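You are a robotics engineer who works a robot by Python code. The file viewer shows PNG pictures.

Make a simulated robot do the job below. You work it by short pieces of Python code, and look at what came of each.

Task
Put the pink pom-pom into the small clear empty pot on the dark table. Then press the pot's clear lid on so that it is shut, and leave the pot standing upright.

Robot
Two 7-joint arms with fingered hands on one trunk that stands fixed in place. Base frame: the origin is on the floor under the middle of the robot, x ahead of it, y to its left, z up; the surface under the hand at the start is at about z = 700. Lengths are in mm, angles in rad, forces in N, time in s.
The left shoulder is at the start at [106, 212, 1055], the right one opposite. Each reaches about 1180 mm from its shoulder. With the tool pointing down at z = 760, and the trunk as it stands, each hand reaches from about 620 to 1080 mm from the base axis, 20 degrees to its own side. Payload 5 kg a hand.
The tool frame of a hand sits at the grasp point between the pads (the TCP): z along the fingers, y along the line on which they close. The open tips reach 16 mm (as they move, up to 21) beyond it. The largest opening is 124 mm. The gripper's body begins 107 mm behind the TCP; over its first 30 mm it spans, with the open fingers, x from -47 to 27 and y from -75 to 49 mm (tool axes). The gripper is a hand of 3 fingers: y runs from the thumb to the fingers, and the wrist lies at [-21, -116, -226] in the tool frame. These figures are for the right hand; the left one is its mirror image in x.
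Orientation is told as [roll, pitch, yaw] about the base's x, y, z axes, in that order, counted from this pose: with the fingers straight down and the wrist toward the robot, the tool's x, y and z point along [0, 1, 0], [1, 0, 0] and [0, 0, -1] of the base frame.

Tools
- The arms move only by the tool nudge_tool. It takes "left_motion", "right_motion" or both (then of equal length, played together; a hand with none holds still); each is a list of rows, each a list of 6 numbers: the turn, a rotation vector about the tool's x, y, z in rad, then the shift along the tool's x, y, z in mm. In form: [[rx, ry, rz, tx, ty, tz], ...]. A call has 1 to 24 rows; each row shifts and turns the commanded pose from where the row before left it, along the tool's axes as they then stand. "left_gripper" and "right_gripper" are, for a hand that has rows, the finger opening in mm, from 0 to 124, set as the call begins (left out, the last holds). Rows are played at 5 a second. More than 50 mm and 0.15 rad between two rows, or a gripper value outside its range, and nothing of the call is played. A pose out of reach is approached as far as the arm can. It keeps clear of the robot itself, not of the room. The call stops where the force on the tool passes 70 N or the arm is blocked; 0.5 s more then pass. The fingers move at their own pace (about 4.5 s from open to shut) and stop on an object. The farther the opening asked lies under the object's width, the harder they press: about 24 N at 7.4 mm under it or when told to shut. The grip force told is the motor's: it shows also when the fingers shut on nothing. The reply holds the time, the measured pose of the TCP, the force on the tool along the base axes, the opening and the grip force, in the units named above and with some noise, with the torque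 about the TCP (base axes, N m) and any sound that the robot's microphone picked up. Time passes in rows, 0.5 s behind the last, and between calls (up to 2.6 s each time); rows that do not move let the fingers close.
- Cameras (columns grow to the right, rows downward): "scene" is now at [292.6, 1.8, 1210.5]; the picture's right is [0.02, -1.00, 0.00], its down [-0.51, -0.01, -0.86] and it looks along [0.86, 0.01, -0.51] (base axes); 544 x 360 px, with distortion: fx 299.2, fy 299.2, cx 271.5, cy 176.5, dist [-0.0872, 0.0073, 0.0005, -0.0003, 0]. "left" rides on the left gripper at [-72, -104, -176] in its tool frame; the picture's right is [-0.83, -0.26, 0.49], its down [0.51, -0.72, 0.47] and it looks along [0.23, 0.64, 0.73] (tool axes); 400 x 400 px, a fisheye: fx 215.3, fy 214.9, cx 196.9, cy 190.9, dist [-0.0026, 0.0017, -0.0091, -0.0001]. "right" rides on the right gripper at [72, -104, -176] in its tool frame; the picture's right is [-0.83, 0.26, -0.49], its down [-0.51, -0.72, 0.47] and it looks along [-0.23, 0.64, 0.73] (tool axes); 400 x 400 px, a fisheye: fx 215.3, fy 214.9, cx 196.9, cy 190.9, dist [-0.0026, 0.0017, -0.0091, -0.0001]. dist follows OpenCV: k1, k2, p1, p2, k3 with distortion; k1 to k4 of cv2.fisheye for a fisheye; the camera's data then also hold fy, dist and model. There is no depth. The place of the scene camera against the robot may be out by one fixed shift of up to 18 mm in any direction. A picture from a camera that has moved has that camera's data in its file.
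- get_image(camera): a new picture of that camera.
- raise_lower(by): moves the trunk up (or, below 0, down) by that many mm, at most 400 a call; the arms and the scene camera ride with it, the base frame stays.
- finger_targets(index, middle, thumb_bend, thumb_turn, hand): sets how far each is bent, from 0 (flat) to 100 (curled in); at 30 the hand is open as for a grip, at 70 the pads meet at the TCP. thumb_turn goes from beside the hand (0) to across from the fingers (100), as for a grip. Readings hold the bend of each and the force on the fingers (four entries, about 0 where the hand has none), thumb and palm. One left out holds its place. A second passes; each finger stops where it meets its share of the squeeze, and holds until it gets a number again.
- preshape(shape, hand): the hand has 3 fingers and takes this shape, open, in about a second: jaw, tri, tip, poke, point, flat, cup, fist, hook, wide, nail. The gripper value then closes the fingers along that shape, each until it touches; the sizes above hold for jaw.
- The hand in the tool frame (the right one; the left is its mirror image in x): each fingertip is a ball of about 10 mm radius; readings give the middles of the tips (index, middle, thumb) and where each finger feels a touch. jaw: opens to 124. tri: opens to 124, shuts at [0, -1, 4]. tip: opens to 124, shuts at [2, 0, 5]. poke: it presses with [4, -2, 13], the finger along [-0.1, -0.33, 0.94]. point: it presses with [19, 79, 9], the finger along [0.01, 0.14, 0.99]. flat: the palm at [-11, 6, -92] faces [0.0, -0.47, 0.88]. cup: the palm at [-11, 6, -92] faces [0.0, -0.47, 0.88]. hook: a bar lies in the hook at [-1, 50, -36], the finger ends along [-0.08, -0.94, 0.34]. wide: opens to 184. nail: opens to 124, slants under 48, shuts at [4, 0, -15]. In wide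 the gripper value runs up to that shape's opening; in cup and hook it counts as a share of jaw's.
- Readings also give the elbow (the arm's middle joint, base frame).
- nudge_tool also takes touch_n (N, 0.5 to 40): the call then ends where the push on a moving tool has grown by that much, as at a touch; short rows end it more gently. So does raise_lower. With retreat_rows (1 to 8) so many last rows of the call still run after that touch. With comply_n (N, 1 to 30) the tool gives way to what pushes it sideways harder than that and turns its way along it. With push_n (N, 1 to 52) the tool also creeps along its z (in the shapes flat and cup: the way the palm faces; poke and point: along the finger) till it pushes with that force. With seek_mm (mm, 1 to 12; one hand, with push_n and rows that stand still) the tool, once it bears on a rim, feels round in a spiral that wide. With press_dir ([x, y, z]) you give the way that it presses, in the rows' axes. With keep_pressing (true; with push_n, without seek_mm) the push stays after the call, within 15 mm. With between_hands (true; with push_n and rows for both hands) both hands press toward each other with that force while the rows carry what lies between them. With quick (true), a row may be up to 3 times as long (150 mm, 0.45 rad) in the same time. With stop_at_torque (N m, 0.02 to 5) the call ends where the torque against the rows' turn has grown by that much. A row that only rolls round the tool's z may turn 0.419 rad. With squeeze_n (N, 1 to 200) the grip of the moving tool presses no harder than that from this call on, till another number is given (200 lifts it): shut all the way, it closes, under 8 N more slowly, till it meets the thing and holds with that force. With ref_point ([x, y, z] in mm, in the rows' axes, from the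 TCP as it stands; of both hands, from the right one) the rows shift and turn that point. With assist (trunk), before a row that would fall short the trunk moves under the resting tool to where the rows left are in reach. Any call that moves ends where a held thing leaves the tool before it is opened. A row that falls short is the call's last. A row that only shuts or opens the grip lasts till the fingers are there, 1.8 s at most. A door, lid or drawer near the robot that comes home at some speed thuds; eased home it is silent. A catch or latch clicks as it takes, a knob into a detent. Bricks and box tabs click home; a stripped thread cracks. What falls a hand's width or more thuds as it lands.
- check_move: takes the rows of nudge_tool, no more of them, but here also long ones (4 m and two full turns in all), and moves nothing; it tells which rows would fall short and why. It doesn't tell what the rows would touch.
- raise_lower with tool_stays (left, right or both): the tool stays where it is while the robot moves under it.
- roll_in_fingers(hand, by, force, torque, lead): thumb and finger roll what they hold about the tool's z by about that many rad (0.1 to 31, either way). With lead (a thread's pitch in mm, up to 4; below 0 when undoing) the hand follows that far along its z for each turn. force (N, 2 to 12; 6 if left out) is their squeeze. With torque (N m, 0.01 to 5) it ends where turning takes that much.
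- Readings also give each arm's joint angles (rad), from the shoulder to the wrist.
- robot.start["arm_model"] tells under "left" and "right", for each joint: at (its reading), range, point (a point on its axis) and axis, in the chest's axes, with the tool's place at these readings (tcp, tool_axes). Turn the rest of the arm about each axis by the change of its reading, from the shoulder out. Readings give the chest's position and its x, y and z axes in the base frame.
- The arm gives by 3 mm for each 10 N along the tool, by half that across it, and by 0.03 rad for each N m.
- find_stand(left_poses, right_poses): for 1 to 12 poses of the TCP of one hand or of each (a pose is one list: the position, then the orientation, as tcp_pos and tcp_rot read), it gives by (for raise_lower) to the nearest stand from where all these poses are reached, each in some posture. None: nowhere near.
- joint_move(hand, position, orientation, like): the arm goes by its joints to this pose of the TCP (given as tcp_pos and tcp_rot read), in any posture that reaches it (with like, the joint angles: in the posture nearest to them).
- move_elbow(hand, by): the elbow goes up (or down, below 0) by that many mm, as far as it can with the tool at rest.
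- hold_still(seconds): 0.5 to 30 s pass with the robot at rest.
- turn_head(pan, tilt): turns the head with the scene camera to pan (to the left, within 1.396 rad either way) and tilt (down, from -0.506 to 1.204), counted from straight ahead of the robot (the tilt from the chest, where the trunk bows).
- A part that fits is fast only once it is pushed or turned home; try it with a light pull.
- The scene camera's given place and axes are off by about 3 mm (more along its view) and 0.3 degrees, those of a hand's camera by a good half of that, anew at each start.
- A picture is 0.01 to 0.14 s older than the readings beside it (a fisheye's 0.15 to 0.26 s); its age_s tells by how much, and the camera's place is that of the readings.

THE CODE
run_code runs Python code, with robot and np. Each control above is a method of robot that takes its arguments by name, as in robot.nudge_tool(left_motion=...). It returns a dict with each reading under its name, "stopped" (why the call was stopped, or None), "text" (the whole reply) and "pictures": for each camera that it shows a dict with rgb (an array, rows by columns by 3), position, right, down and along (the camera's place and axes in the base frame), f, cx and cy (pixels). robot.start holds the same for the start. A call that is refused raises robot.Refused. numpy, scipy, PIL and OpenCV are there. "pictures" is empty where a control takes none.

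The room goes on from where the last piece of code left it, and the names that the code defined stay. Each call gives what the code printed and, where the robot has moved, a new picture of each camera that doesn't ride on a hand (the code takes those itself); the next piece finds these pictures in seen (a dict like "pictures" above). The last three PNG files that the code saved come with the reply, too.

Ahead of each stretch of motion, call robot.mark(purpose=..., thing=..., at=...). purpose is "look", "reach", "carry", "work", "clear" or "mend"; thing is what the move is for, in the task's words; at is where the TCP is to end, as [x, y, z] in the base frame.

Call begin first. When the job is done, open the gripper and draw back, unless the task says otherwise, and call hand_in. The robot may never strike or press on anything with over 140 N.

Request:
begin()

```text
The code runs in /workdir/runs/start0.
t: 0.0
left_tcp_pos: [786.8, 173.8, 997.9]
left_tcp_rot: [-0.001, 0.0, 0.001]
left_contact_force: [-0.2, -0.7, -1.4]
left_wrist_torque: [-0.03, 0.0, 0.02]
left_grip_width: 123.8
left_finger_force: 0.0
left_shape: jaw
left_bend: [30.0, 30.0, 30.0, 97.0]
left_finger forces: [0.0, 0.0, 0.0, 0.0, 0.0, 0.0]
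left_fingertips: [[-8.4, 70.8, 3.9], [16.7, 70.0, 4.7], [-0.1, -71.4, 2.2]]
left_joint angles: [1.756, 0.511, -0.499, 1.913, 0.719, -2.011, 0.665]
left_elbow: [496.2, 432.7, 889.1]
right_tcp_pos: [741.1, -323.5, 976.8]
right_tcp_rot: [0.0, 0.0, 0.001]
right_contact_force: [-0.1, 0.2, -0.8]
right_wrist_torque: [-0.01, -0.01, 0.03]
right_grip_width: 123.6
right_finger_force: 0.0
right_shape: jaw
right_bend: [30.0, 30.0, 30.0, 97.0]
right_finger forces: [0.0, 0.0, 0.0, 0.0, 0.0, 0.0]
right_fingertips: [[9.4, 71.2, 3.8], [-16.0, 72.5, 5.1], [-0.1, -72.2, 1.7]]
right_joint angles: [1.768, 1.009, -0.635, 2.004, -2.065, 1.689, -2.44]
right_elbow: [362.0, -605.7, 961.0]
trunk travel left (down, up): [-244.0, 320.0]
chest position: [89.6, 0.3, 1069.0]
chest axes: [[0.7913, 0.0001, -0.6114], [-0.0002, 1.0, 0.0], [0.6114, 0.0001, 0.7913]]
head pan, tilt: [0.017, 0.538]
at 0 s; pictures: scene
```

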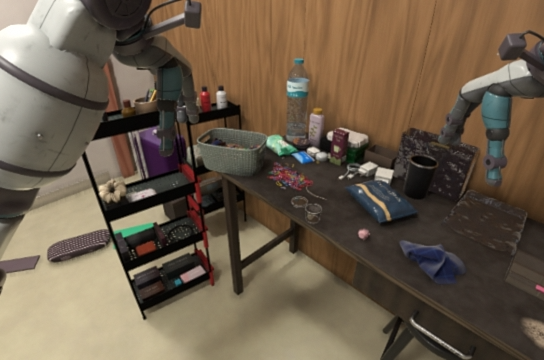

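```python
from PIL import Image
import cv2
print(robot.start.keys())
for k,v in robot.start.items():
    if k not in('pictures','text'): print(k,v)
def save(p,name,scale=2,crop=None):
    im=Image.fromarray(p['rgb'])
    if crop: im=im.crop(crop)
    im=im.resize((int(im.width*scale),int(im.height*scale)),Image.BICUBIC); im.save(name)
S0=robot.get_image(camera='scene')['pictures']['scene']
print({k:v for k,v in S0.items() if k!='rgb'})
L0=robot.get_image(camera='left')['pictures']['left']
R0=robot.get_image(camera='right')['pictures']['right']
print({k:v for k,v in R0.items() if k!='rgb'})
save(S0,'s.png',7,(260,160,400,260)); save(L0,'l.png',2.5); save(R0,'r.png',2.5)
```

```text
dict_keys(['stopped', 'text', 't', 'left_tcp_pos', 'left_tcp_rot', 'left_contact_force', 'left_wrist_torque', 'left_grip_width', 'left_finger_force', 'left_shape', 'left_bend', 'left_finger forces', 'left_fingertips', 'left_joint angles', 'left_elbow', 'right_tcp_pos', 'right_tcp_rot', 'right_contact_force', 'right_wrist_torque', 'right_grip_width', 'right_finger_force', 'right_shape', 'right_bend', 'right_finger forces', 'right_fingertips', 'right_joint angles', 'right_elbow', 'trunk travel left (down, up)', 'chest position', 'chest axes', 'head pan, tilt', 'pictures', 'arm_model'])
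stopped None
t 0.0
left_tcp_pos [786.8, 173.8, 997.9]
left_tcp_rot [-0.001, 0.0, 0.001]
left_contact_force [-0.2, -0.7, -1.4]
left_wrist_torque [-0.03, 0.0, 0.02]
left_grip_width 123.8
left_finger_force 0.0
left_shape jaw
left_bend [30.0, 30.0, 30.0, 97.0]
left_finger forces [0.0, 0.0, 0.0, 0.0, 0.0, 0.0]
left_fingertips [[-8.4, 70.8, 3.9], [16.7, 70.0, 4.7], [-0.1, -71.4, 2.2]]
left_joint angles [1.756, 0.511, -0.499, 1.913, 0.719, -2.011, 0.665]
left_elbow [496.2, 432.7, 889.1]
right_tcp_pos [741.1, -323.5, 976.8]
right_tcp_rot [0.0, 0.0, 0.001]
right_contact_force [-0.1, 0.2, -0.8]
right_wrist_torque [-0.01, -0.01, 0.03]
right_grip_width 123.6
right_finger_force 0.0
right_shape jaw
right_bend [30.0, 30.0, 30.0, 97.0]
right_finger forces [0.0, 0.0, 0.0, 0.0, 0.0, 0.0]
right_fingertips [[9.4, 71.2, 3.8], [-16.0, 72.5, 5.1], [-0.1, -72.2, 1.7]]
right_joint angles [1.768, 1.009, -0.635, 2.004, -2.065, 1.689, -2.44]
right_elbow [362.0, -605.7, 961.0]
trunk travel left (down, up) [-244.0, 320.0]
chest position [89.6, 0.3, 1069.0]
chest axes [[0.7913, 0.0001, -0.6114], [-0.0002, 1.0, 0.0], [0.6114, 0.0001, 0.7913]]
head pan, tilt [0.017, 0.538]
arm_model {'left': {'at': [1.75493, 0.51208, -0.49969, 1.91306, 0.71873, -2.0101, 0.66445], 'range': [[-1.15192, 2.96706], [-0.40143, 2.56563], [-2.56563, 2.56563], [0.03491, 2.51327], [-2.86234, 2.86234], [-2.00713, 2.00713], [-3.00197, 3.00197]], 'point': [[20.0, 127.9, 0.0], [20.0, 211.7, 0.0], [143.0, 282.0, 22.9], [432.5, 431.1, 108.9], [431.0, 363.8, 238.3], [364.4, 196.3, 478.4], [417.5, 196.3, 463.9]], 'axis': [[0.0, -1.0, 0.0], [-0.1832, 0.0, 0.9831], [-0.857, -0.49, -0.1597], [0.5106, -0.7651, -0.3923], [0.2217, 0.5579, -0.7997], [-0.1627, -0.7875, -0.5945], [-0.9645, -0.0002, 0.2642]], 'slides': [False, False, False, False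, False, False, False], 'tcp': [593.9, 175.0, 370.7], 'tool_axes': [[-0.0003, 1.0, -0.0003], [0.7915, 0.0004, 0.6112], [0.6112, -0.0001, -0.7915]]}, 'right': {'at': [1.76715, 1.0095, -0.63495, 2.00329, -2.06385, 1.68896, -2.43945], 'range': [[-1.15192, 2.96706], [-0.40143, 2.56563], [-2.56563, 2.56563], [0.03491, 2.51327], [-2.86234, 2.86234], [-2.00713, 2.00713], [-3.00197, 3.00197]], 'point': [[20.0, -128.0, 0.0], [20.0, -211.7, 0.0], [94.9, -333.2, 14.9], [281.8, -605.4, 81.6], [316.0, -537.6, 206.0], [341.7, -344.9, 434.9], [394.8, -344.9, 420.5]], 'axis': [[0.0, -1.0, 0.0], [0.1951, 0.0, -0.9808], [0.5221, -0.8465, 0.1039], [-0.7842, -0.4286, 0.4488], [0.0857, 0.6415, 0.7623], [-0.1702, 0.7633, -0.6232], [0.9647, 0.0002, -0.2633]], 'slides': [False, False, False, False, False, False, False], 'tcp': [571.3, -323.6, 327.5], 'tool_axes': [[-0.0002, 1.0, -0.0002], [0.7909, 0.0003, 0.612], [0.612, 0.0, -0.7909]]}}
{'position': array([ 292.6,    1.8, 1210.5]), 'right': array([ 0.017 , -0.9999,  0.    ]), 'down': array([-0.5119, -0.0087, -0.859 ]), 'along': array([ 0.8589,  0.0146, -0.512 ]), 'f': 299.2, 'cx': 271.5, 'cy': 176.5, 'fy': 299.2, 'dist': array([-0.0872,  0.0073,  0.0005, -0.0003,  0.    ]), 'model': 'radial', 'age_s': 0.025}
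{'position': array([ 636. , -250.7, 1154.4]), 'right': array([ 0.2626, -0.8298,  0.4924]), 'down': array([-0.7205, -0.508 , -0.472 ]), 'along': array([ 0.6419, -0.2308, -0.7312]), 'f': 215.3, 'cx': 196.9, 'cy': 190.9, 'fy': 214.9, 'dist': array([-0.0026,  0.0017, -0.0091, -0.0001]), 'model': 'fisheye', 'age_s': 0.205}
at 0 s; pictures: s.png, l.png, r.png
```

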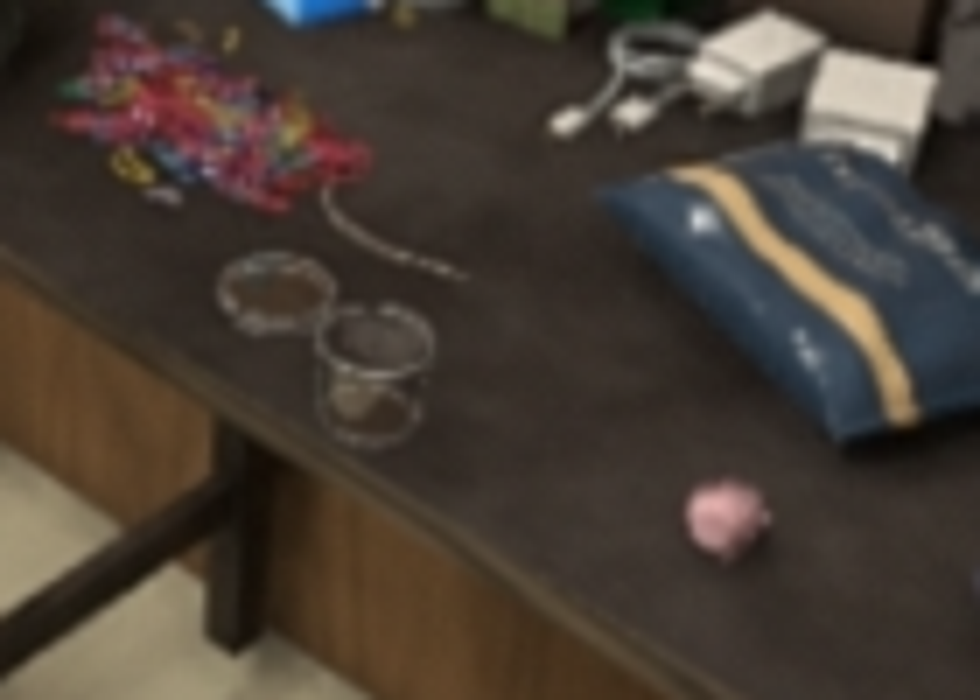

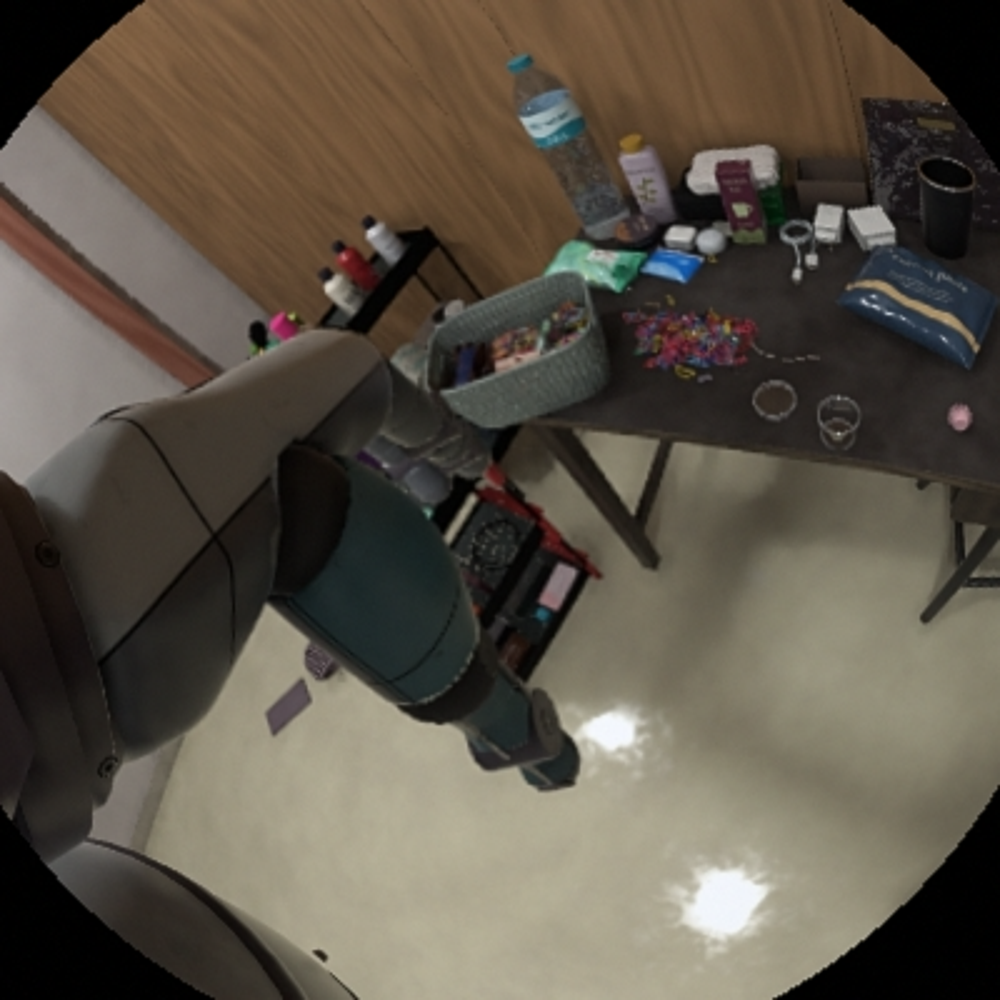

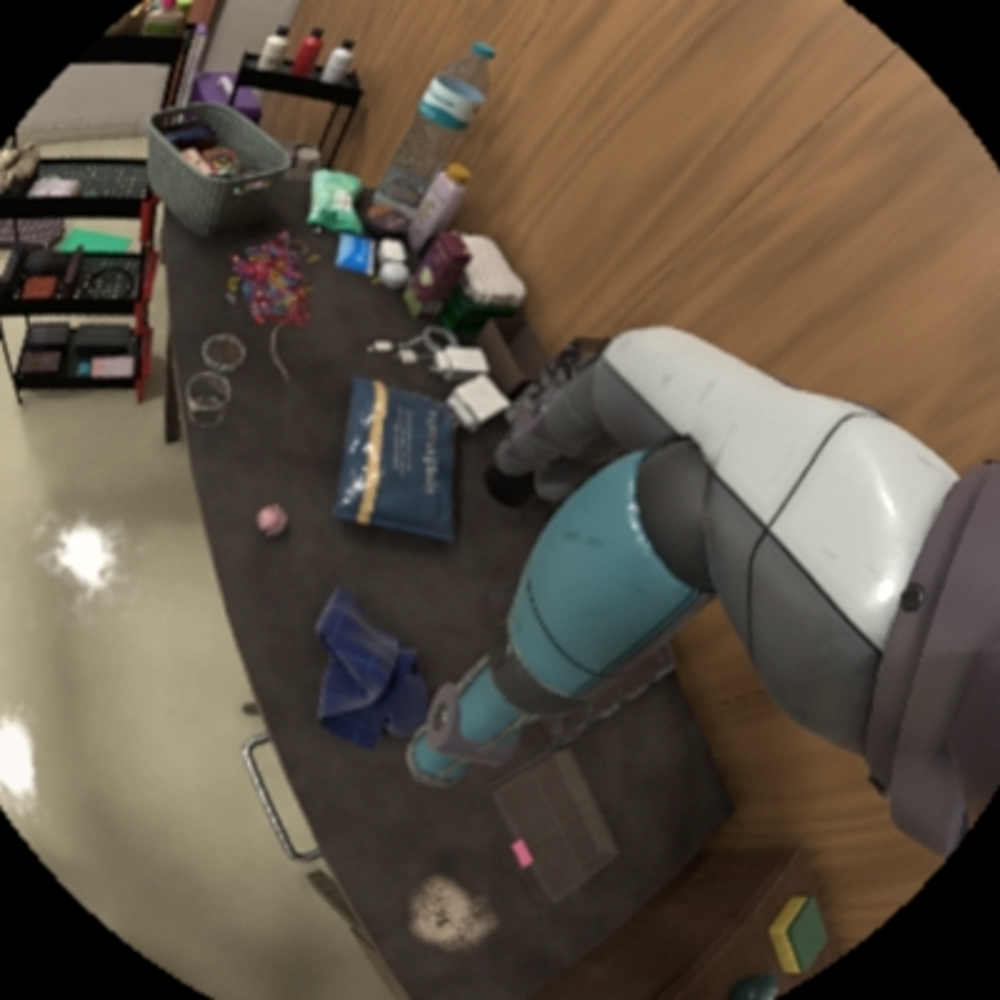

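```python
from scipy.spatial.transform import Rotation as Rot
from scipy.optimize import least_squares
def KK(p): return np.array([[p['f'],0,p['cx']],[0,p['fy'],p['cy']],[0,0,1.]])
def RC(p): return np.stack([p['right'],p['down'],p['along']],1)
def ray(p,uv):
    a=np.array(uv,float).reshape(-1,1,2)
    if p['model']=='fisheye': n=cv2.fisheye.undistortPoints(a,KK(p),np.array(p['dist'],float))
    else: n=cv2.undistortPoints(a,KK(p),np.array(p['dist'],float))
    d=RC(p)@np.r_[n.ravel(),1]; return d/np.linalg.norm(d)
def proj(p,X):
    X=np.atleast_2d(np.array(X,float)); c=(X-p['position'])@RC(p)
    if p['model']=='fisheye': uv,_=cv2.fisheye.projectPoints(c.reshape(-1,1,3),np.zeros(3),np.zeros(3),KK(p),np.array(p['dist'],float))
    else: uv,_=cv2.projectPoints(c.reshape(-1,1,3),np.zeros(3),np.zeros(3),KK(p),np.array(p['dist'],float))
    return uv.reshape(-1,2)
def onz(p,uv,z):
    d=ray(p,uv); return p['position']+d*(z-p['position'][2])/d[2]
def tri(obs):
    A=np.zeros((3,3));b=np.zeros(3)
    for p,uv in obs:
        d=ray(p,uv);M=np.eye(3)-np.outer(d,d);A+=M;b+=M@p['position']
    X=np.linalg.solve(A,b)
    return X,[np.round(proj(p,X)[0]-uv,1) for p,uv in obs]
def grab(cam,n=6):
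    ps=[robot.get_image(camera=cam)['pictures'][cam] for _ in range(n)]
    p=dict(ps[-1]); p['rgb']=np.mean([q['rgb'].astype(float) for q in ps],0).round().astype(np.uint8)
    for k in('position','right','down','along'): p[k]=np.mean([q[k] for q in ps],0)
    return p
from PIL import ImageDraw
def zoom(p,name,crop,scale,gamma=0.75,marks=None,step=10):
    a=(255*(p['rgb']/255.)**gamma).astype(np.uint8)
    im=Image.fromarray(a).crop(crop); im=im.resize((int(im.width*scale),int(im.height*scale)),Image.BICUBIC)
    d=ImageDraw.Draw(im)
    for u in range((crop[0]//step+1)*step,crop[2],step):
        x=(u-crop[0]+.5)*scale; d.line([(x,0),(x,8)],fill='yellow'); d.text((x+2,8),str(u),fill='yellow')
    for v in range((crop[1]//step+1)*step,crop[3],step):
        y=(v-crop[1]+.5)*scale; d.line([(0,y),(8,y)],fill='yellow'); d.text((10,y-4),str(v),fill='yellow')
    if marks:
        for pts,col in marks:
            for u,v in proj(p,pts):
                x=(u-crop[0]+.5)*scale;y=(v-crop[1]+.5)*scale; d.ellipse([x-1.2,y-1.2,x+1.2,y+1.2],fill=col)
    if name: im.save(name)
    return im
S0=grab('scene');L0=grab('left');R0=grab('right')
zoom(S0,'s.png',(280,180,380,250),10)
zoom(L0,'l.png',(295,135,395,195),10)
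zoom(R0,'r.png',(55,125,135,225),10)
```

```text
at 0 s; pictures: s.png, l.png, r.png
```

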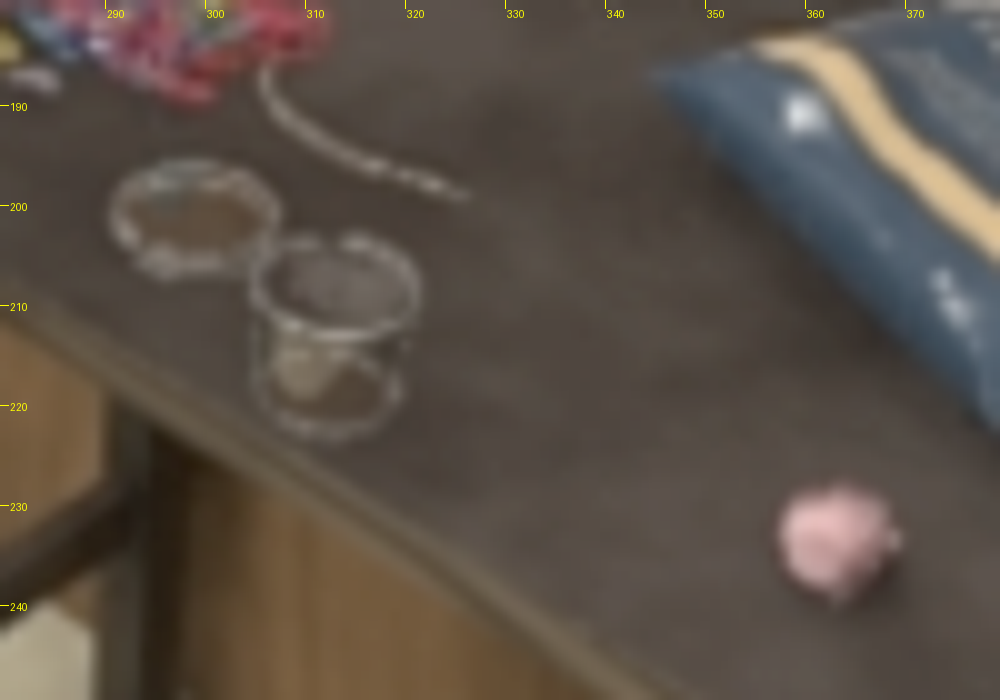

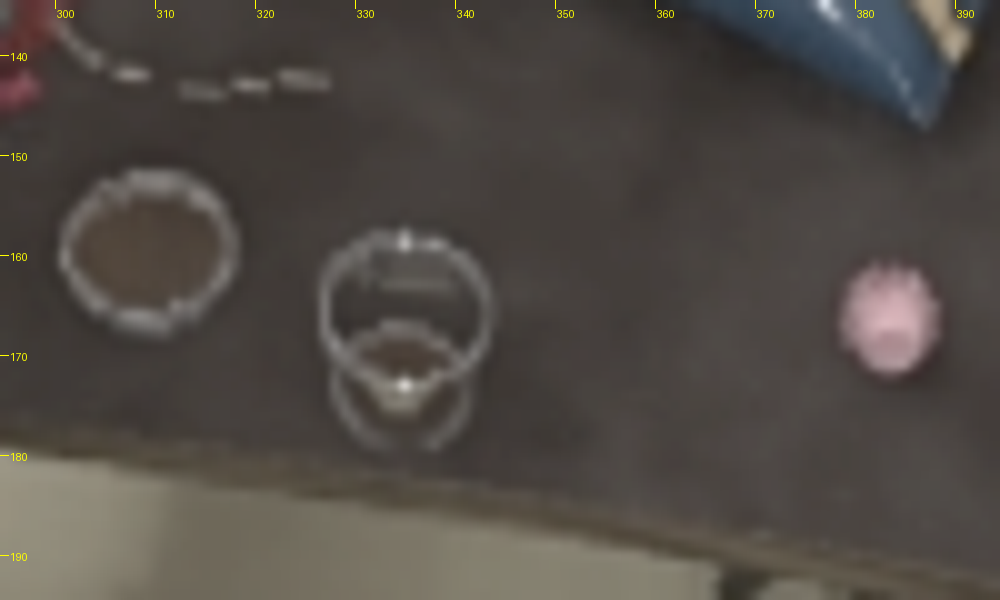

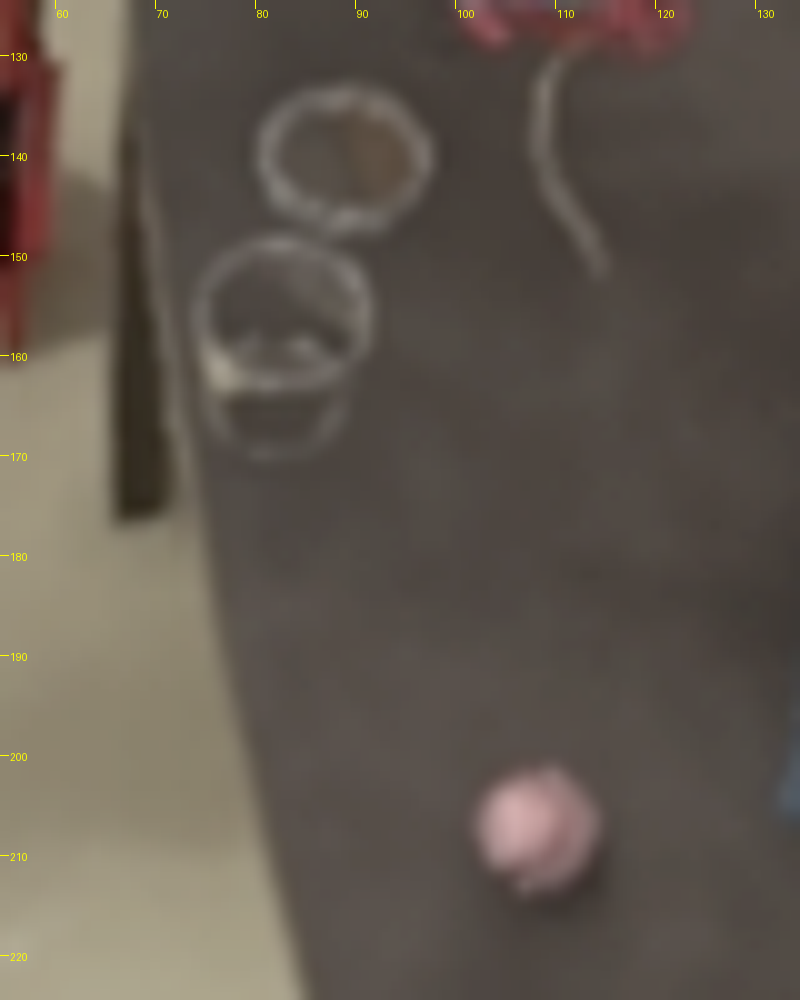

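```python
pts={'pom':[(363.0,233.3),(383.5,166.3),(108.2,207.2)],
'rim':[(313,207.9),(335.1,165.7),(82.9,155.7)],
'base':[(312.1,218.4),(334.6,173.3),(82,164.2)],
'lid':[(298.9,201.1),(309.3,159.6),(88.9,140.3)],
'bag':[(380.0,222.6),(387.2,147.3),(133,206)],
'str':[(326.3,199.0),(327.5,142.6),(115,152.3)]}
for k,(s,l,r) in pts.items():
    X,e=tri([(L0,l),(R0,r)]); print(k,X.round(1),e, 'scene err',proj(S0,X)[0]-s, 'all',tri([(S0,s),(L0,l),(R0,r)]))
def width(p,a,b,X): 
    return np.linalg.norm(onz(p,a,X[2])-onz(p,b,X[2]))
for k,l,r in [('rim',((326.8,165.7),(343.4,165.7)),((74.4,155.7),(91.3,155.7))),('lid',((300.7,159.6),(318,159.6)),((80.6,140.3),(97.2,140.3))),('base',((327.8,173.3),(341.4,173.3)),((75.3,164.2),(88.7,164.2))),('pom',((378.7,166.3),(388.4,166.3)),((102.2,207.2),(114.2,207.2)))]:
    X,e=tri([(L0,pts[k][1]),(R0,pts[k][2])]); print(k,width(L0,*l,X),width(R0,*r,X))
print('edge',[onz(L0,uv,700).round() for uv in [(296,177.5),(340,183),(390,191)]],[onz(R0,uv,700).round() for uv in [(69,140),(74,170),(85,222)]])
print('bag',[onz(R0,np.array(uv)/2.5,700).round() for uv in [(355,378),(333,518),(452,540),(455,405)]])
print('cloth',[onz(R0,np.array(uv)/2.5,700).round() for uv in [(340,590),(317,628),(320,720),(370,748),(415,650)]])
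print('bands',[onz(R0,np.array(uv)/2.5,700).round() for uv in [(255,322),(310,322),(230,297),(275,330),(288,380)]])
```

```text
pom [ 846.7 -209.2  709.7] [array([-0.1, -0.3]), array([-0.2,  0.3])] scene err [-2.13111703  3.40197484] all (array([ 844.97469417, -209.37184621,  717.47203895]), [array([-1.4,  1.5]), array([ 1. , -1.7]), array([-0. , -0.5])])
rim [912.3 -92.1 734.1] [array([-0.2, -0.4]), array([-0.3,  0.3])] scene err [-1.28926532  4.34206741] all (array([909.43171126, -92.72721727, 743.67868406]), [array([-0.7,  2.1]), array([ 0.8, -2.1]), array([-0.4, -1.2])])
base [913.2 -92.4 699.1] [array([-0.1, -0.2]), array([-0.2,  0.2])] scene err [-1.23676213  4.10788594] all (array([910.36835201, -93.04124831, 708.95464337]), [array([-0.6,  1.9]), array([ 0.9, -1.8]), array([-0.3, -1.2])])
lid [985.4 -62.1 702. ] [array([-0.1, -0.3]), array([-0.2,  0.3])] scene err [-0.93003838  4.32042538] all (array([981.09827842, -62.86864594, 712.93276273]), [array([-0.4,  2.1]), array([ 0.7, -1.9]), array([-0.4, -1.4])])
bag [ 877.8 -256.9  717.1] [array([-0.2, -0.4]), array([-0.3,  0.4])] scene err [-2.9916357   3.63092179] all (array([ 875.1997274 , -257.13377079,  725.68655479]), [array([-2. ,  1.7]), array([ 1.1, -1.9]), array([ 0.3, -0.3])])
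str [1003.3 -140.3  695.6] [array([-0. , -0.1]), array([-0.1,  0.1])] scene err [-2.08171055  4.78172002] all (array([ 997.61955114, -140.84765296,  708.42894951]), [array([-1.2,  2.3]), array([ 1.2, -2. ]), array([ 0. , -1.5])])
rim 41.319900610076715 41.5821809483874
lid 47.12945750007008 46.602598867217615
base 35.78251155725255 34.77040348623404
pom 28.163470306707065 27.96744992973251
edge [array([961.,  -3., 700.]), array([882., -86., 700.]), array([ 789., -182.,  700.])] [array([954., -17., 700.]), array([887., -86., 700.]), array([ 792., -181.,  700.])]
bag [array([1055., -200.,  700.]), array([ 886., -259.,  700.]), array([ 932., -377.,  700.]), array([1103., -318.,  700.])]
cloth [array([ 824., -296.,  700.]), array([ 782., -292.,  700.]), array([ 709., -326.,  700.]), array([ 705., -375.,  700.]), array([ 806., -381.,  700.])]
bands [array([1048.,  -65.,  700.]), array([1094., -115.,  700.]), array([1061.,  -18.,  700.]), array([1054.,  -90.,  700.]), array([1001., -141.,  700.])]
at 0 s; pictures: none, as the robot has not moved
```

```python
RZ0=np.array([[0,1,0],[1,0,0],[0,0,-1.]]).T
def Rof(rpy): return Rot.from_euler('xyz',rpy).as_matrix()@RZ0
last=dict(robot.start)
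def upd(r):
    last.update({k:v for k,v in r.items() if k!='pictures'}); return r
def pose(h): return np.array(last[h+'_tcp_pos'],float),Rof(last[h+'_tcp_rot'])
def mkrows(h,way,rpy=None,n=None,vmax=40,start=None):
    """smooth path (Bezier over the way points), eased in and out"""
    p0,R0_=start if start is not None else pose(h)
    R1=R0_ if rpy is None else Rof(rpy)
    P=np.array([p0]+[np.array(w,float) for w in way])
    ts=np.linspace(0,1,400); C=[]
    for t in ts:
        Q=P.copy()
        while len(Q)>1: Q=Q[:-1]*(1-t)+Q[1:]*t
        C.append(Q[0])
    C=np.array(C); s=np.r_[0,np.cumsum(np.linalg.norm(np.diff(C,axis=0),axis=1))]
    rv=Rot.from_matrix(R0_.T@R1).as_rotvec()
    if n is None: n=int(max(2,np.ceil(1.5*s[-1]/vmax),np.ceil(1.5*np.linalg.norm(rv)/0.12)))
    rows=[];p=p0;R=R0_
    for i in range(1,n+1):
        u=i/n;e=3*u*u-2*u**3
        q=np.array([np.interp(e*s[-1],s,C[:,k]) for k in range(3)]); Rn=R0_@Rot.from_rotvec(rv*e).as_matrix()
        rows.append([float(x) for x in np.r_[Rot.from_matrix(R.T@Rn).as_rotvec(),R.T@(q-p)]]);p=q;R=Rn
    return rows
def show(r,h):
    print('t',r.get('t'),'stopped',r['stopped'])
    for k in r:
        if k.startswith(h) or k in('sound','sounds'): print(' ',k,r[k])
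print(robot.find_stand(right_poses=[[847,-206,712,0,0,0],[912,-89,752,0,0,0]],left_poses=[[985,-62,712,0,0,-0.6],[912,-92,745,0,0,-0.6]]))
rows=mkrows('right',[[830,-225,900],[847,-206,775]],[0,0,0])
print(len(rows),robot.check_move(right_motion=rows)['text'])
print(robot.check_move(left_motion=mkrows('left',[[985,-62,900],[985,-62,712]],[0,0,-0.6]))['text'])
```

```text
{'stopped': None, 'text': 'by: -200.0', 'by': -200.0, 'pictures': {}}
10 every row is in reach
right fingertips at the last pose, as now bent (base frame): [[919.0, -197.0, 772.0], [920.0, -222.0, 771.0], [776.0, -206.0, 774.0]]
every row is in reach
left fingertips at the last pose, as now bent (base frame): [[1038.0, -108.0, 708.0], [1052.0, -88.0, 707.0], [925.0, -20.0, 710.0]]
at 0 s; pictures: scene
```

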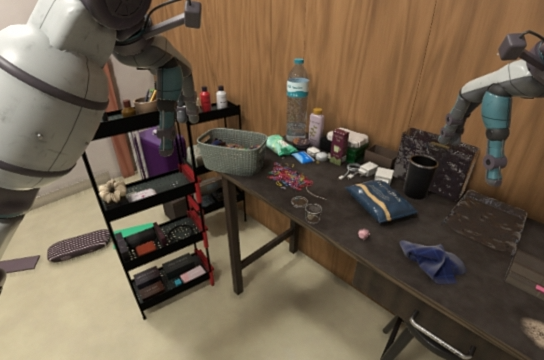

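```python
for h,ps in [('right',[[847,-206,712,0,0,0],[912,-89,752,0,0,0],[985,-62,712,0,0,-0.5],[985,-62,712,0,0,1.2]]),('left',[[985,-62,712,0,0,-0.6],[912,-92,745,0,0,-0.6],[985,-62,712,0,0,-0.8],[985,-62,712,0,0,-0.4]])]:
    for p in ps: print(h,p,robot.find_stand(**{h+'_poses':[p]})['text'], '|', robot.check_move(**{h+'_motion':mkrows(h,[[p[0],p[1],900],p[:3]],p[3:])})['text'].split('\n')[0])
```

```text
right [847, -206, 712, 0, 0, 0] by: 0.0 | every row is in reach
right [912, -89, 752, 0, 0, 0] by: 0.0 | every row is in reach
right [985, -62, 712, 0, 0, -0.5] by: -200.0 | every row is in reach
right [985, -62, 712, 0, 0, 1.2] by: -200.0 | right hand would fall short: row 11, 12, 13, 14, 15, 16, 17, 18 (row 11: joint 7 at its end (1 is at the shoulder); short by 38.0 mm and 0.105 rad; another posture of the arm reaches the last pose; with assist the robot looks for a place from which the rows are in reach)
left [985, -62, 712, 0, 0, -0.6] by: -200.0 | every row is in reach
left [912, -92, 745, 0, 0, -0.6] by: -100.0 | every row is in reach
left [985, -62, 712, 0, 0, -0.8] by: -200.0 | every row is in reach
left [985, -62, 712, 0, 0, -0.4] by: -200.0 | every row is in reach
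at 0 s; pictures: scene
```

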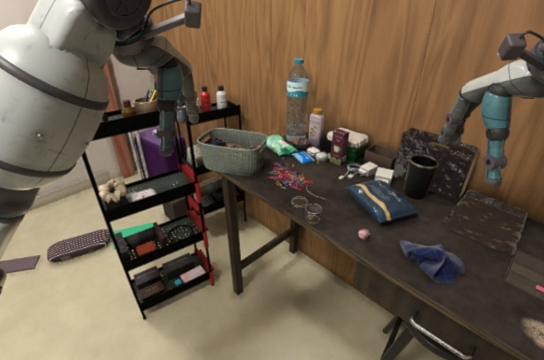

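```python
robot.mark(purpose='reach',thing='pink pom-pom',at=[847,-206,714])
rows=mkrows('right',[[835,-220,890],[847,-206,772]],[0,0,0],n=12)
r=upd(robot.nudge_tool(right_motion=rows,right_gripper=54)); show(r,'right'); print(r['chest position'],r['left_tcp_pos'])
R1=grab('right'); L1=grab('left'); S1=grab('scene')
save(R1,'r.png',2.5); zoom(L1,'l.png',(280,90,400,200),8)
```

```text
t 2.8 stopped None
  right_tcp_pos [848.2, -206.3, 772.6]
  right_tcp_rot [0.0, 0.0, 0.001]
  right_contact_force [-0.1, 0.6, -0.2]
  right_wrist_torque [0.02, -0.03, -0.01]
  right_grip_width 52.9
  right_finger_force 0.0
  right_shape jaw
  right_bend [52.0, 53.0, 53.0, 100.0]
  right_finger forces [0.0, 0.0, 0.0, 0.1, 0.0, 0.1]
  right_fingertips [[8.1, 36.7, 4.6], [-15.1, 35.7, 5.0], [0.3, -36.7, 3.9]]
  right_joint angles [1.625, 0.747, -0.866, 1.796, -2.416, 1.449, -2.365]
  right_elbow [423.9, -519.1, 866.1]
  right joints allow a turn about the tool's z of [5.411, -0.524]
[89.5, 0.3, 1069.5] [786.8, 173.9, 997.8]
at 3 s; pictures: scene, r.png, l.png
```

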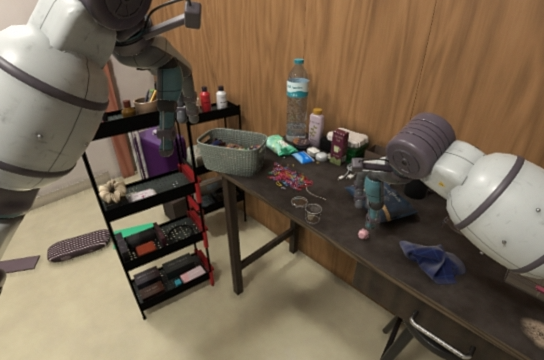

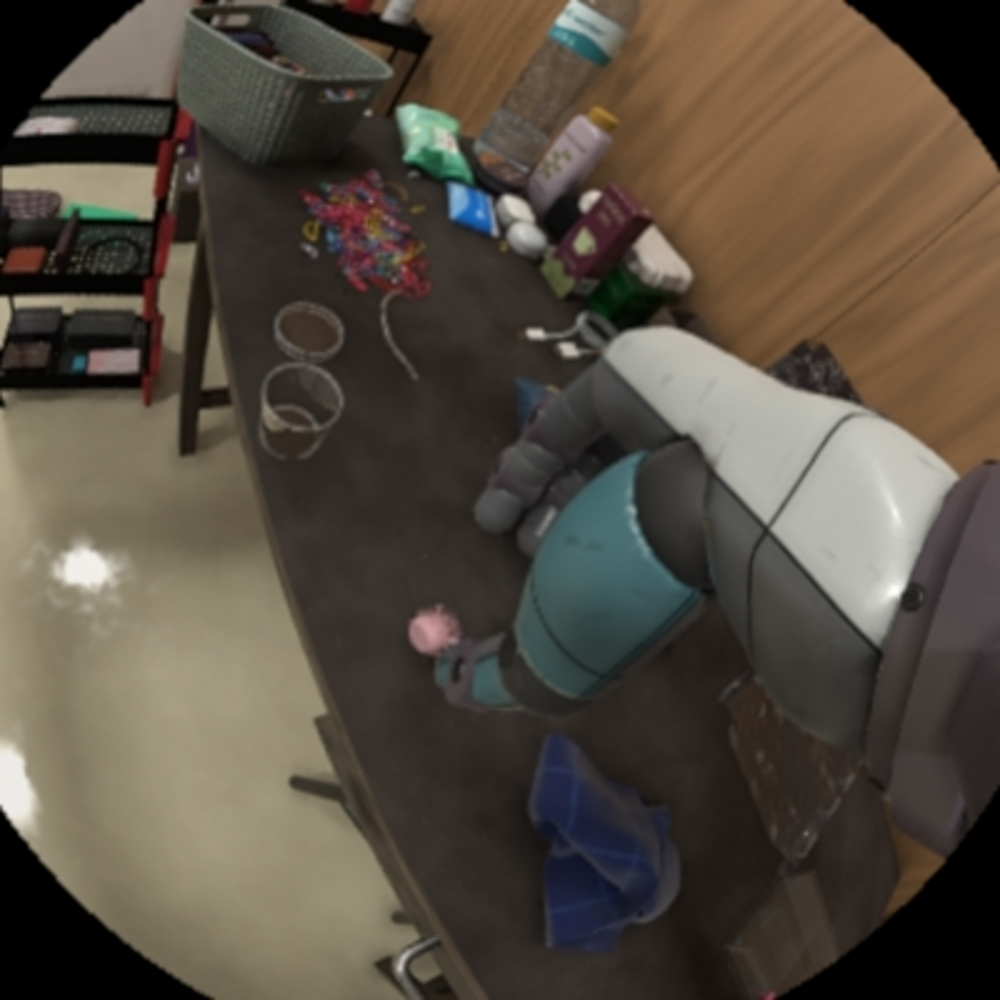

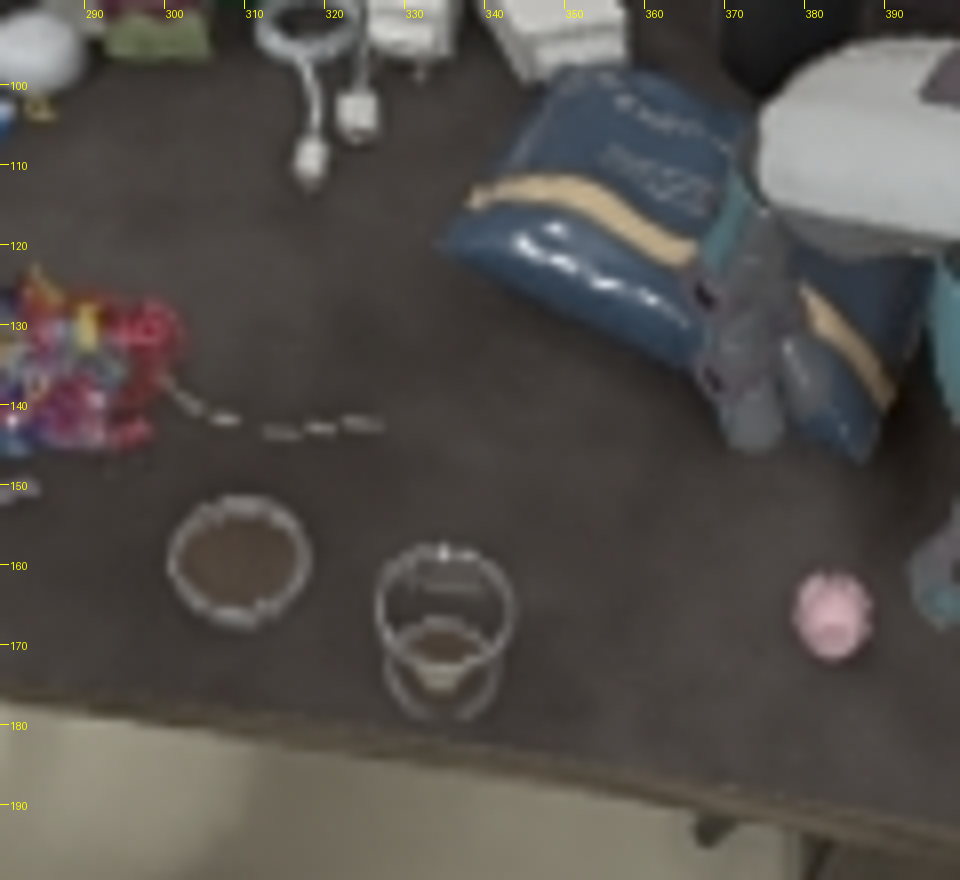

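```python
def circ(c,r,n=48):
    a=np.linspace(0,2*np.pi,n,endpoint=False); return np.c_[c[0]+r*np.cos(a),c[1]+r*np.sin(a),np.full(n,c[2])]
def tips(h):
    p,R=pose(h); return p+np.array(last[h+'_fingertips'])@R.T
zoom(R1,'a.png',(90,110,150,190),12,marks=[(circ([912.3,-92.1,734.1],20.8),'lime'),(circ([913.2,-92.4,699.1],17.6),'cyan'),(circ([985.4,-62.1,702],23.4),'red')])
zoom(R1,'b.png',(145,180,235,290),9,marks=[([[846.7,-209.2,709.7]],'lime'),(tips('right'),'red')])
print(proj(R1,[846.7,-209.2,709.7]))
```

```text
[[172.96410959 250.91622067]]
at 3 s; pictures: a.png, b.png
```

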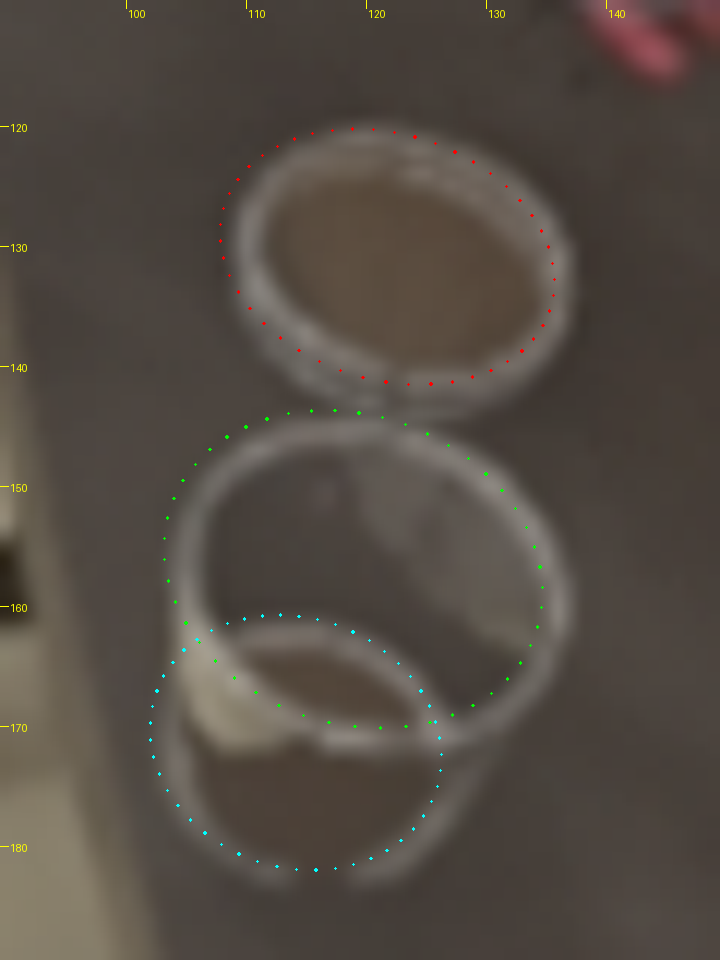

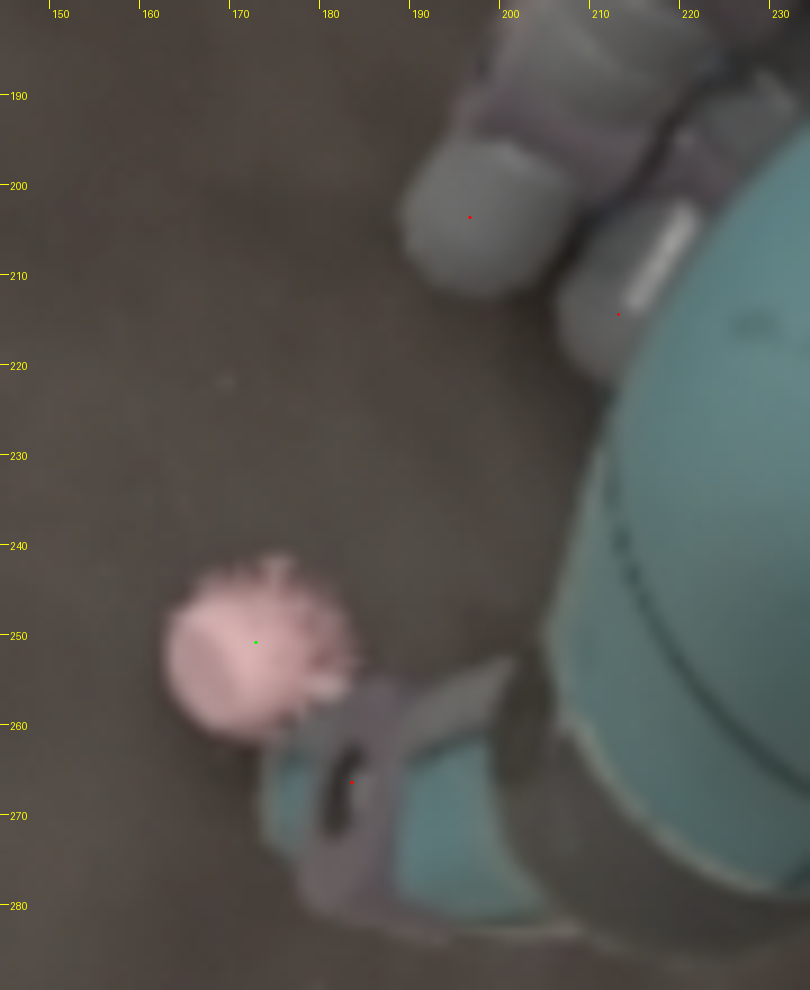

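```python
print(tri([(L0,pts['pom'][1]),(R1,(173.2,251.8))]))
robot.mark(purpose='reach',thing='pink pom-pom',at=[846,-206,717.5])
rows=mkrows('right',[[846,-206,717.5]],[0,0,0],n=5,start=(np.array([847.5,-206.1,772.3]),Rof([0,0,0])))
r=upd(robot.nudge_tool(right_motion=rows)); show(r,'right')
r=upd(robot.nudge_tool(right_motion=[[0]*6]*2,right_gripper=0,squeeze_n=5)); show(r,'right')
R2=grab('right',3); zoom(R2,'r.png',(130,160,270,300),7)
```

```text
(array([ 846.90699623, -210.73822704,  706.8890882 ]), [array([-0., -0.]), array([-0.,  0.])])
t 4.3 stopped None
  right_tcp_pos [845.3, -205.2, 717.4]
  right_tcp_rot [0.0, 0.0, 0.001]
  right_contact_force [-0.1, 0.3, -0.8]
  right_wrist_torque [0.02, -0.01, -0.02]
  right_grip_width 52.9
  right_finger_force 0.1
  right_shape jaw
  right_bend [52.0, 53.0, 53.0, 100.0]
  right_finger forces [0.1, 0.0, 0.0, 0.0, 0.0, 0.1]
  right_fingertips [[8.1, 36.7, 4.6], [-15.1, 35.7, 5.0], [0.3, -36.7, 3.9]]
  right_joint angles [1.562, 0.75, -0.897, 1.782, -2.468, 1.37, -2.344]
  right_elbow [408.7, -517.4, 843.8]
  right joints allow a turn about the tool's z of [5.411, -0.524]
t 7.0 stopped None
  right_tcp_pos [846.1, -206.7, 717.0]
  right_tcp_rot [0.0, 0.0, 0.001]
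  right_contact_force [-0.2, -0.4, 0.4]
  right_mean force [-0.05, -0.03, 0.09]
  right_wrist_torque [0.05, 0.0, 0.01]
  right_grip_width 0.0
  right_finger_force 5.4
  right_shape jaw
  right_bend [69.0, 70.0, 70.0, 100.0]
  right_finger forces [0.1, 0.0, 0.0, 0.1, 0.0, 0.0]
  right_fingertips [[9.3, 6.8, 5.7], [-15.6, 6.3, 5.3], [-0.2, -10.8, 4.1]]
  right_joint angles [1.562, 0.75, -0.897, 1.782, -2.468, 1.37, -2.344]
  right_elbow [408.7, -517.4, 843.8]
  right joints allow a turn about the tool's z of [5.411, -0.524]
at 7 s; pictures: scene, r.png
```

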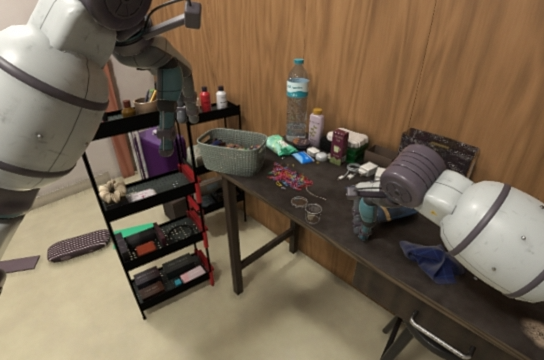

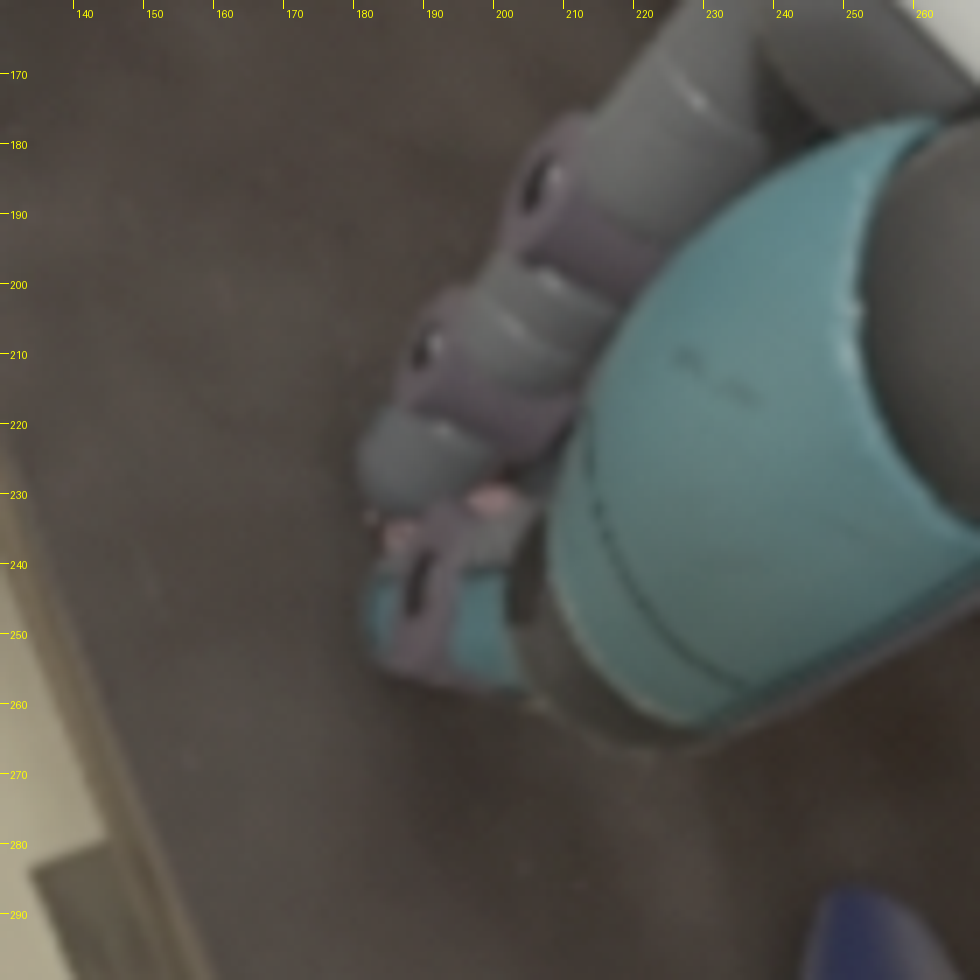

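```python
L2=grab('left',3); a=zoom(L2,None,(320,130,400,200),6)
robot.mark(purpose='carry',thing='pink pom-pom',at=[913,-89,768])
rows=mkrows('right',[[846,-206,785],[895,-120,785],[913,-89.5,768]],[0,0,0],n=10)
r=upd(robot.nudge_tool(right_motion=rows)); show(r,'right')
R3=grab('right'); L3=grab('left'); S3=grab('scene')
zoom(R3,'r.png',(110,130,270,330),5); zoom(L3,'l.png',(280,100,400,200),8); zoom(S3,'s.png',(280,170,380,250),9)
```

```text
t 9.4 stopped None
  right_tcp_pos [914.5, -88.1, 770.8]
  right_tcp_rot [0.0, 0.0, 0.001]
  right_contact_force [-0.1, 0.4, 0.2]
  right_wrist_torque [-0.02, 0.01, -0.02]
  right_grip_width 0.0
  right_finger_force 5.3
  right_shape jaw
  right_bend [68.0, 70.0, 70.0, 100.0]
  right_finger forces [0.0, 0.1, 0.1, 0.1, 0.0, 0.0]
  right_fingertips [[8.1, 8.7, 6.2], [-15.6, 6.3, 5.3], [-0.2, -10.8, 4.1]]
  right_joint angles [1.73, 0.485, -0.946, 1.566, -2.513, 1.464, -2.339]
  right_elbow [497.9, -408.1, 864.8]
  right joints allow a turn about the tool's z of [2.443, -0.524]
at 9 s; pictures: scene, r.png, l.png, s.png
```

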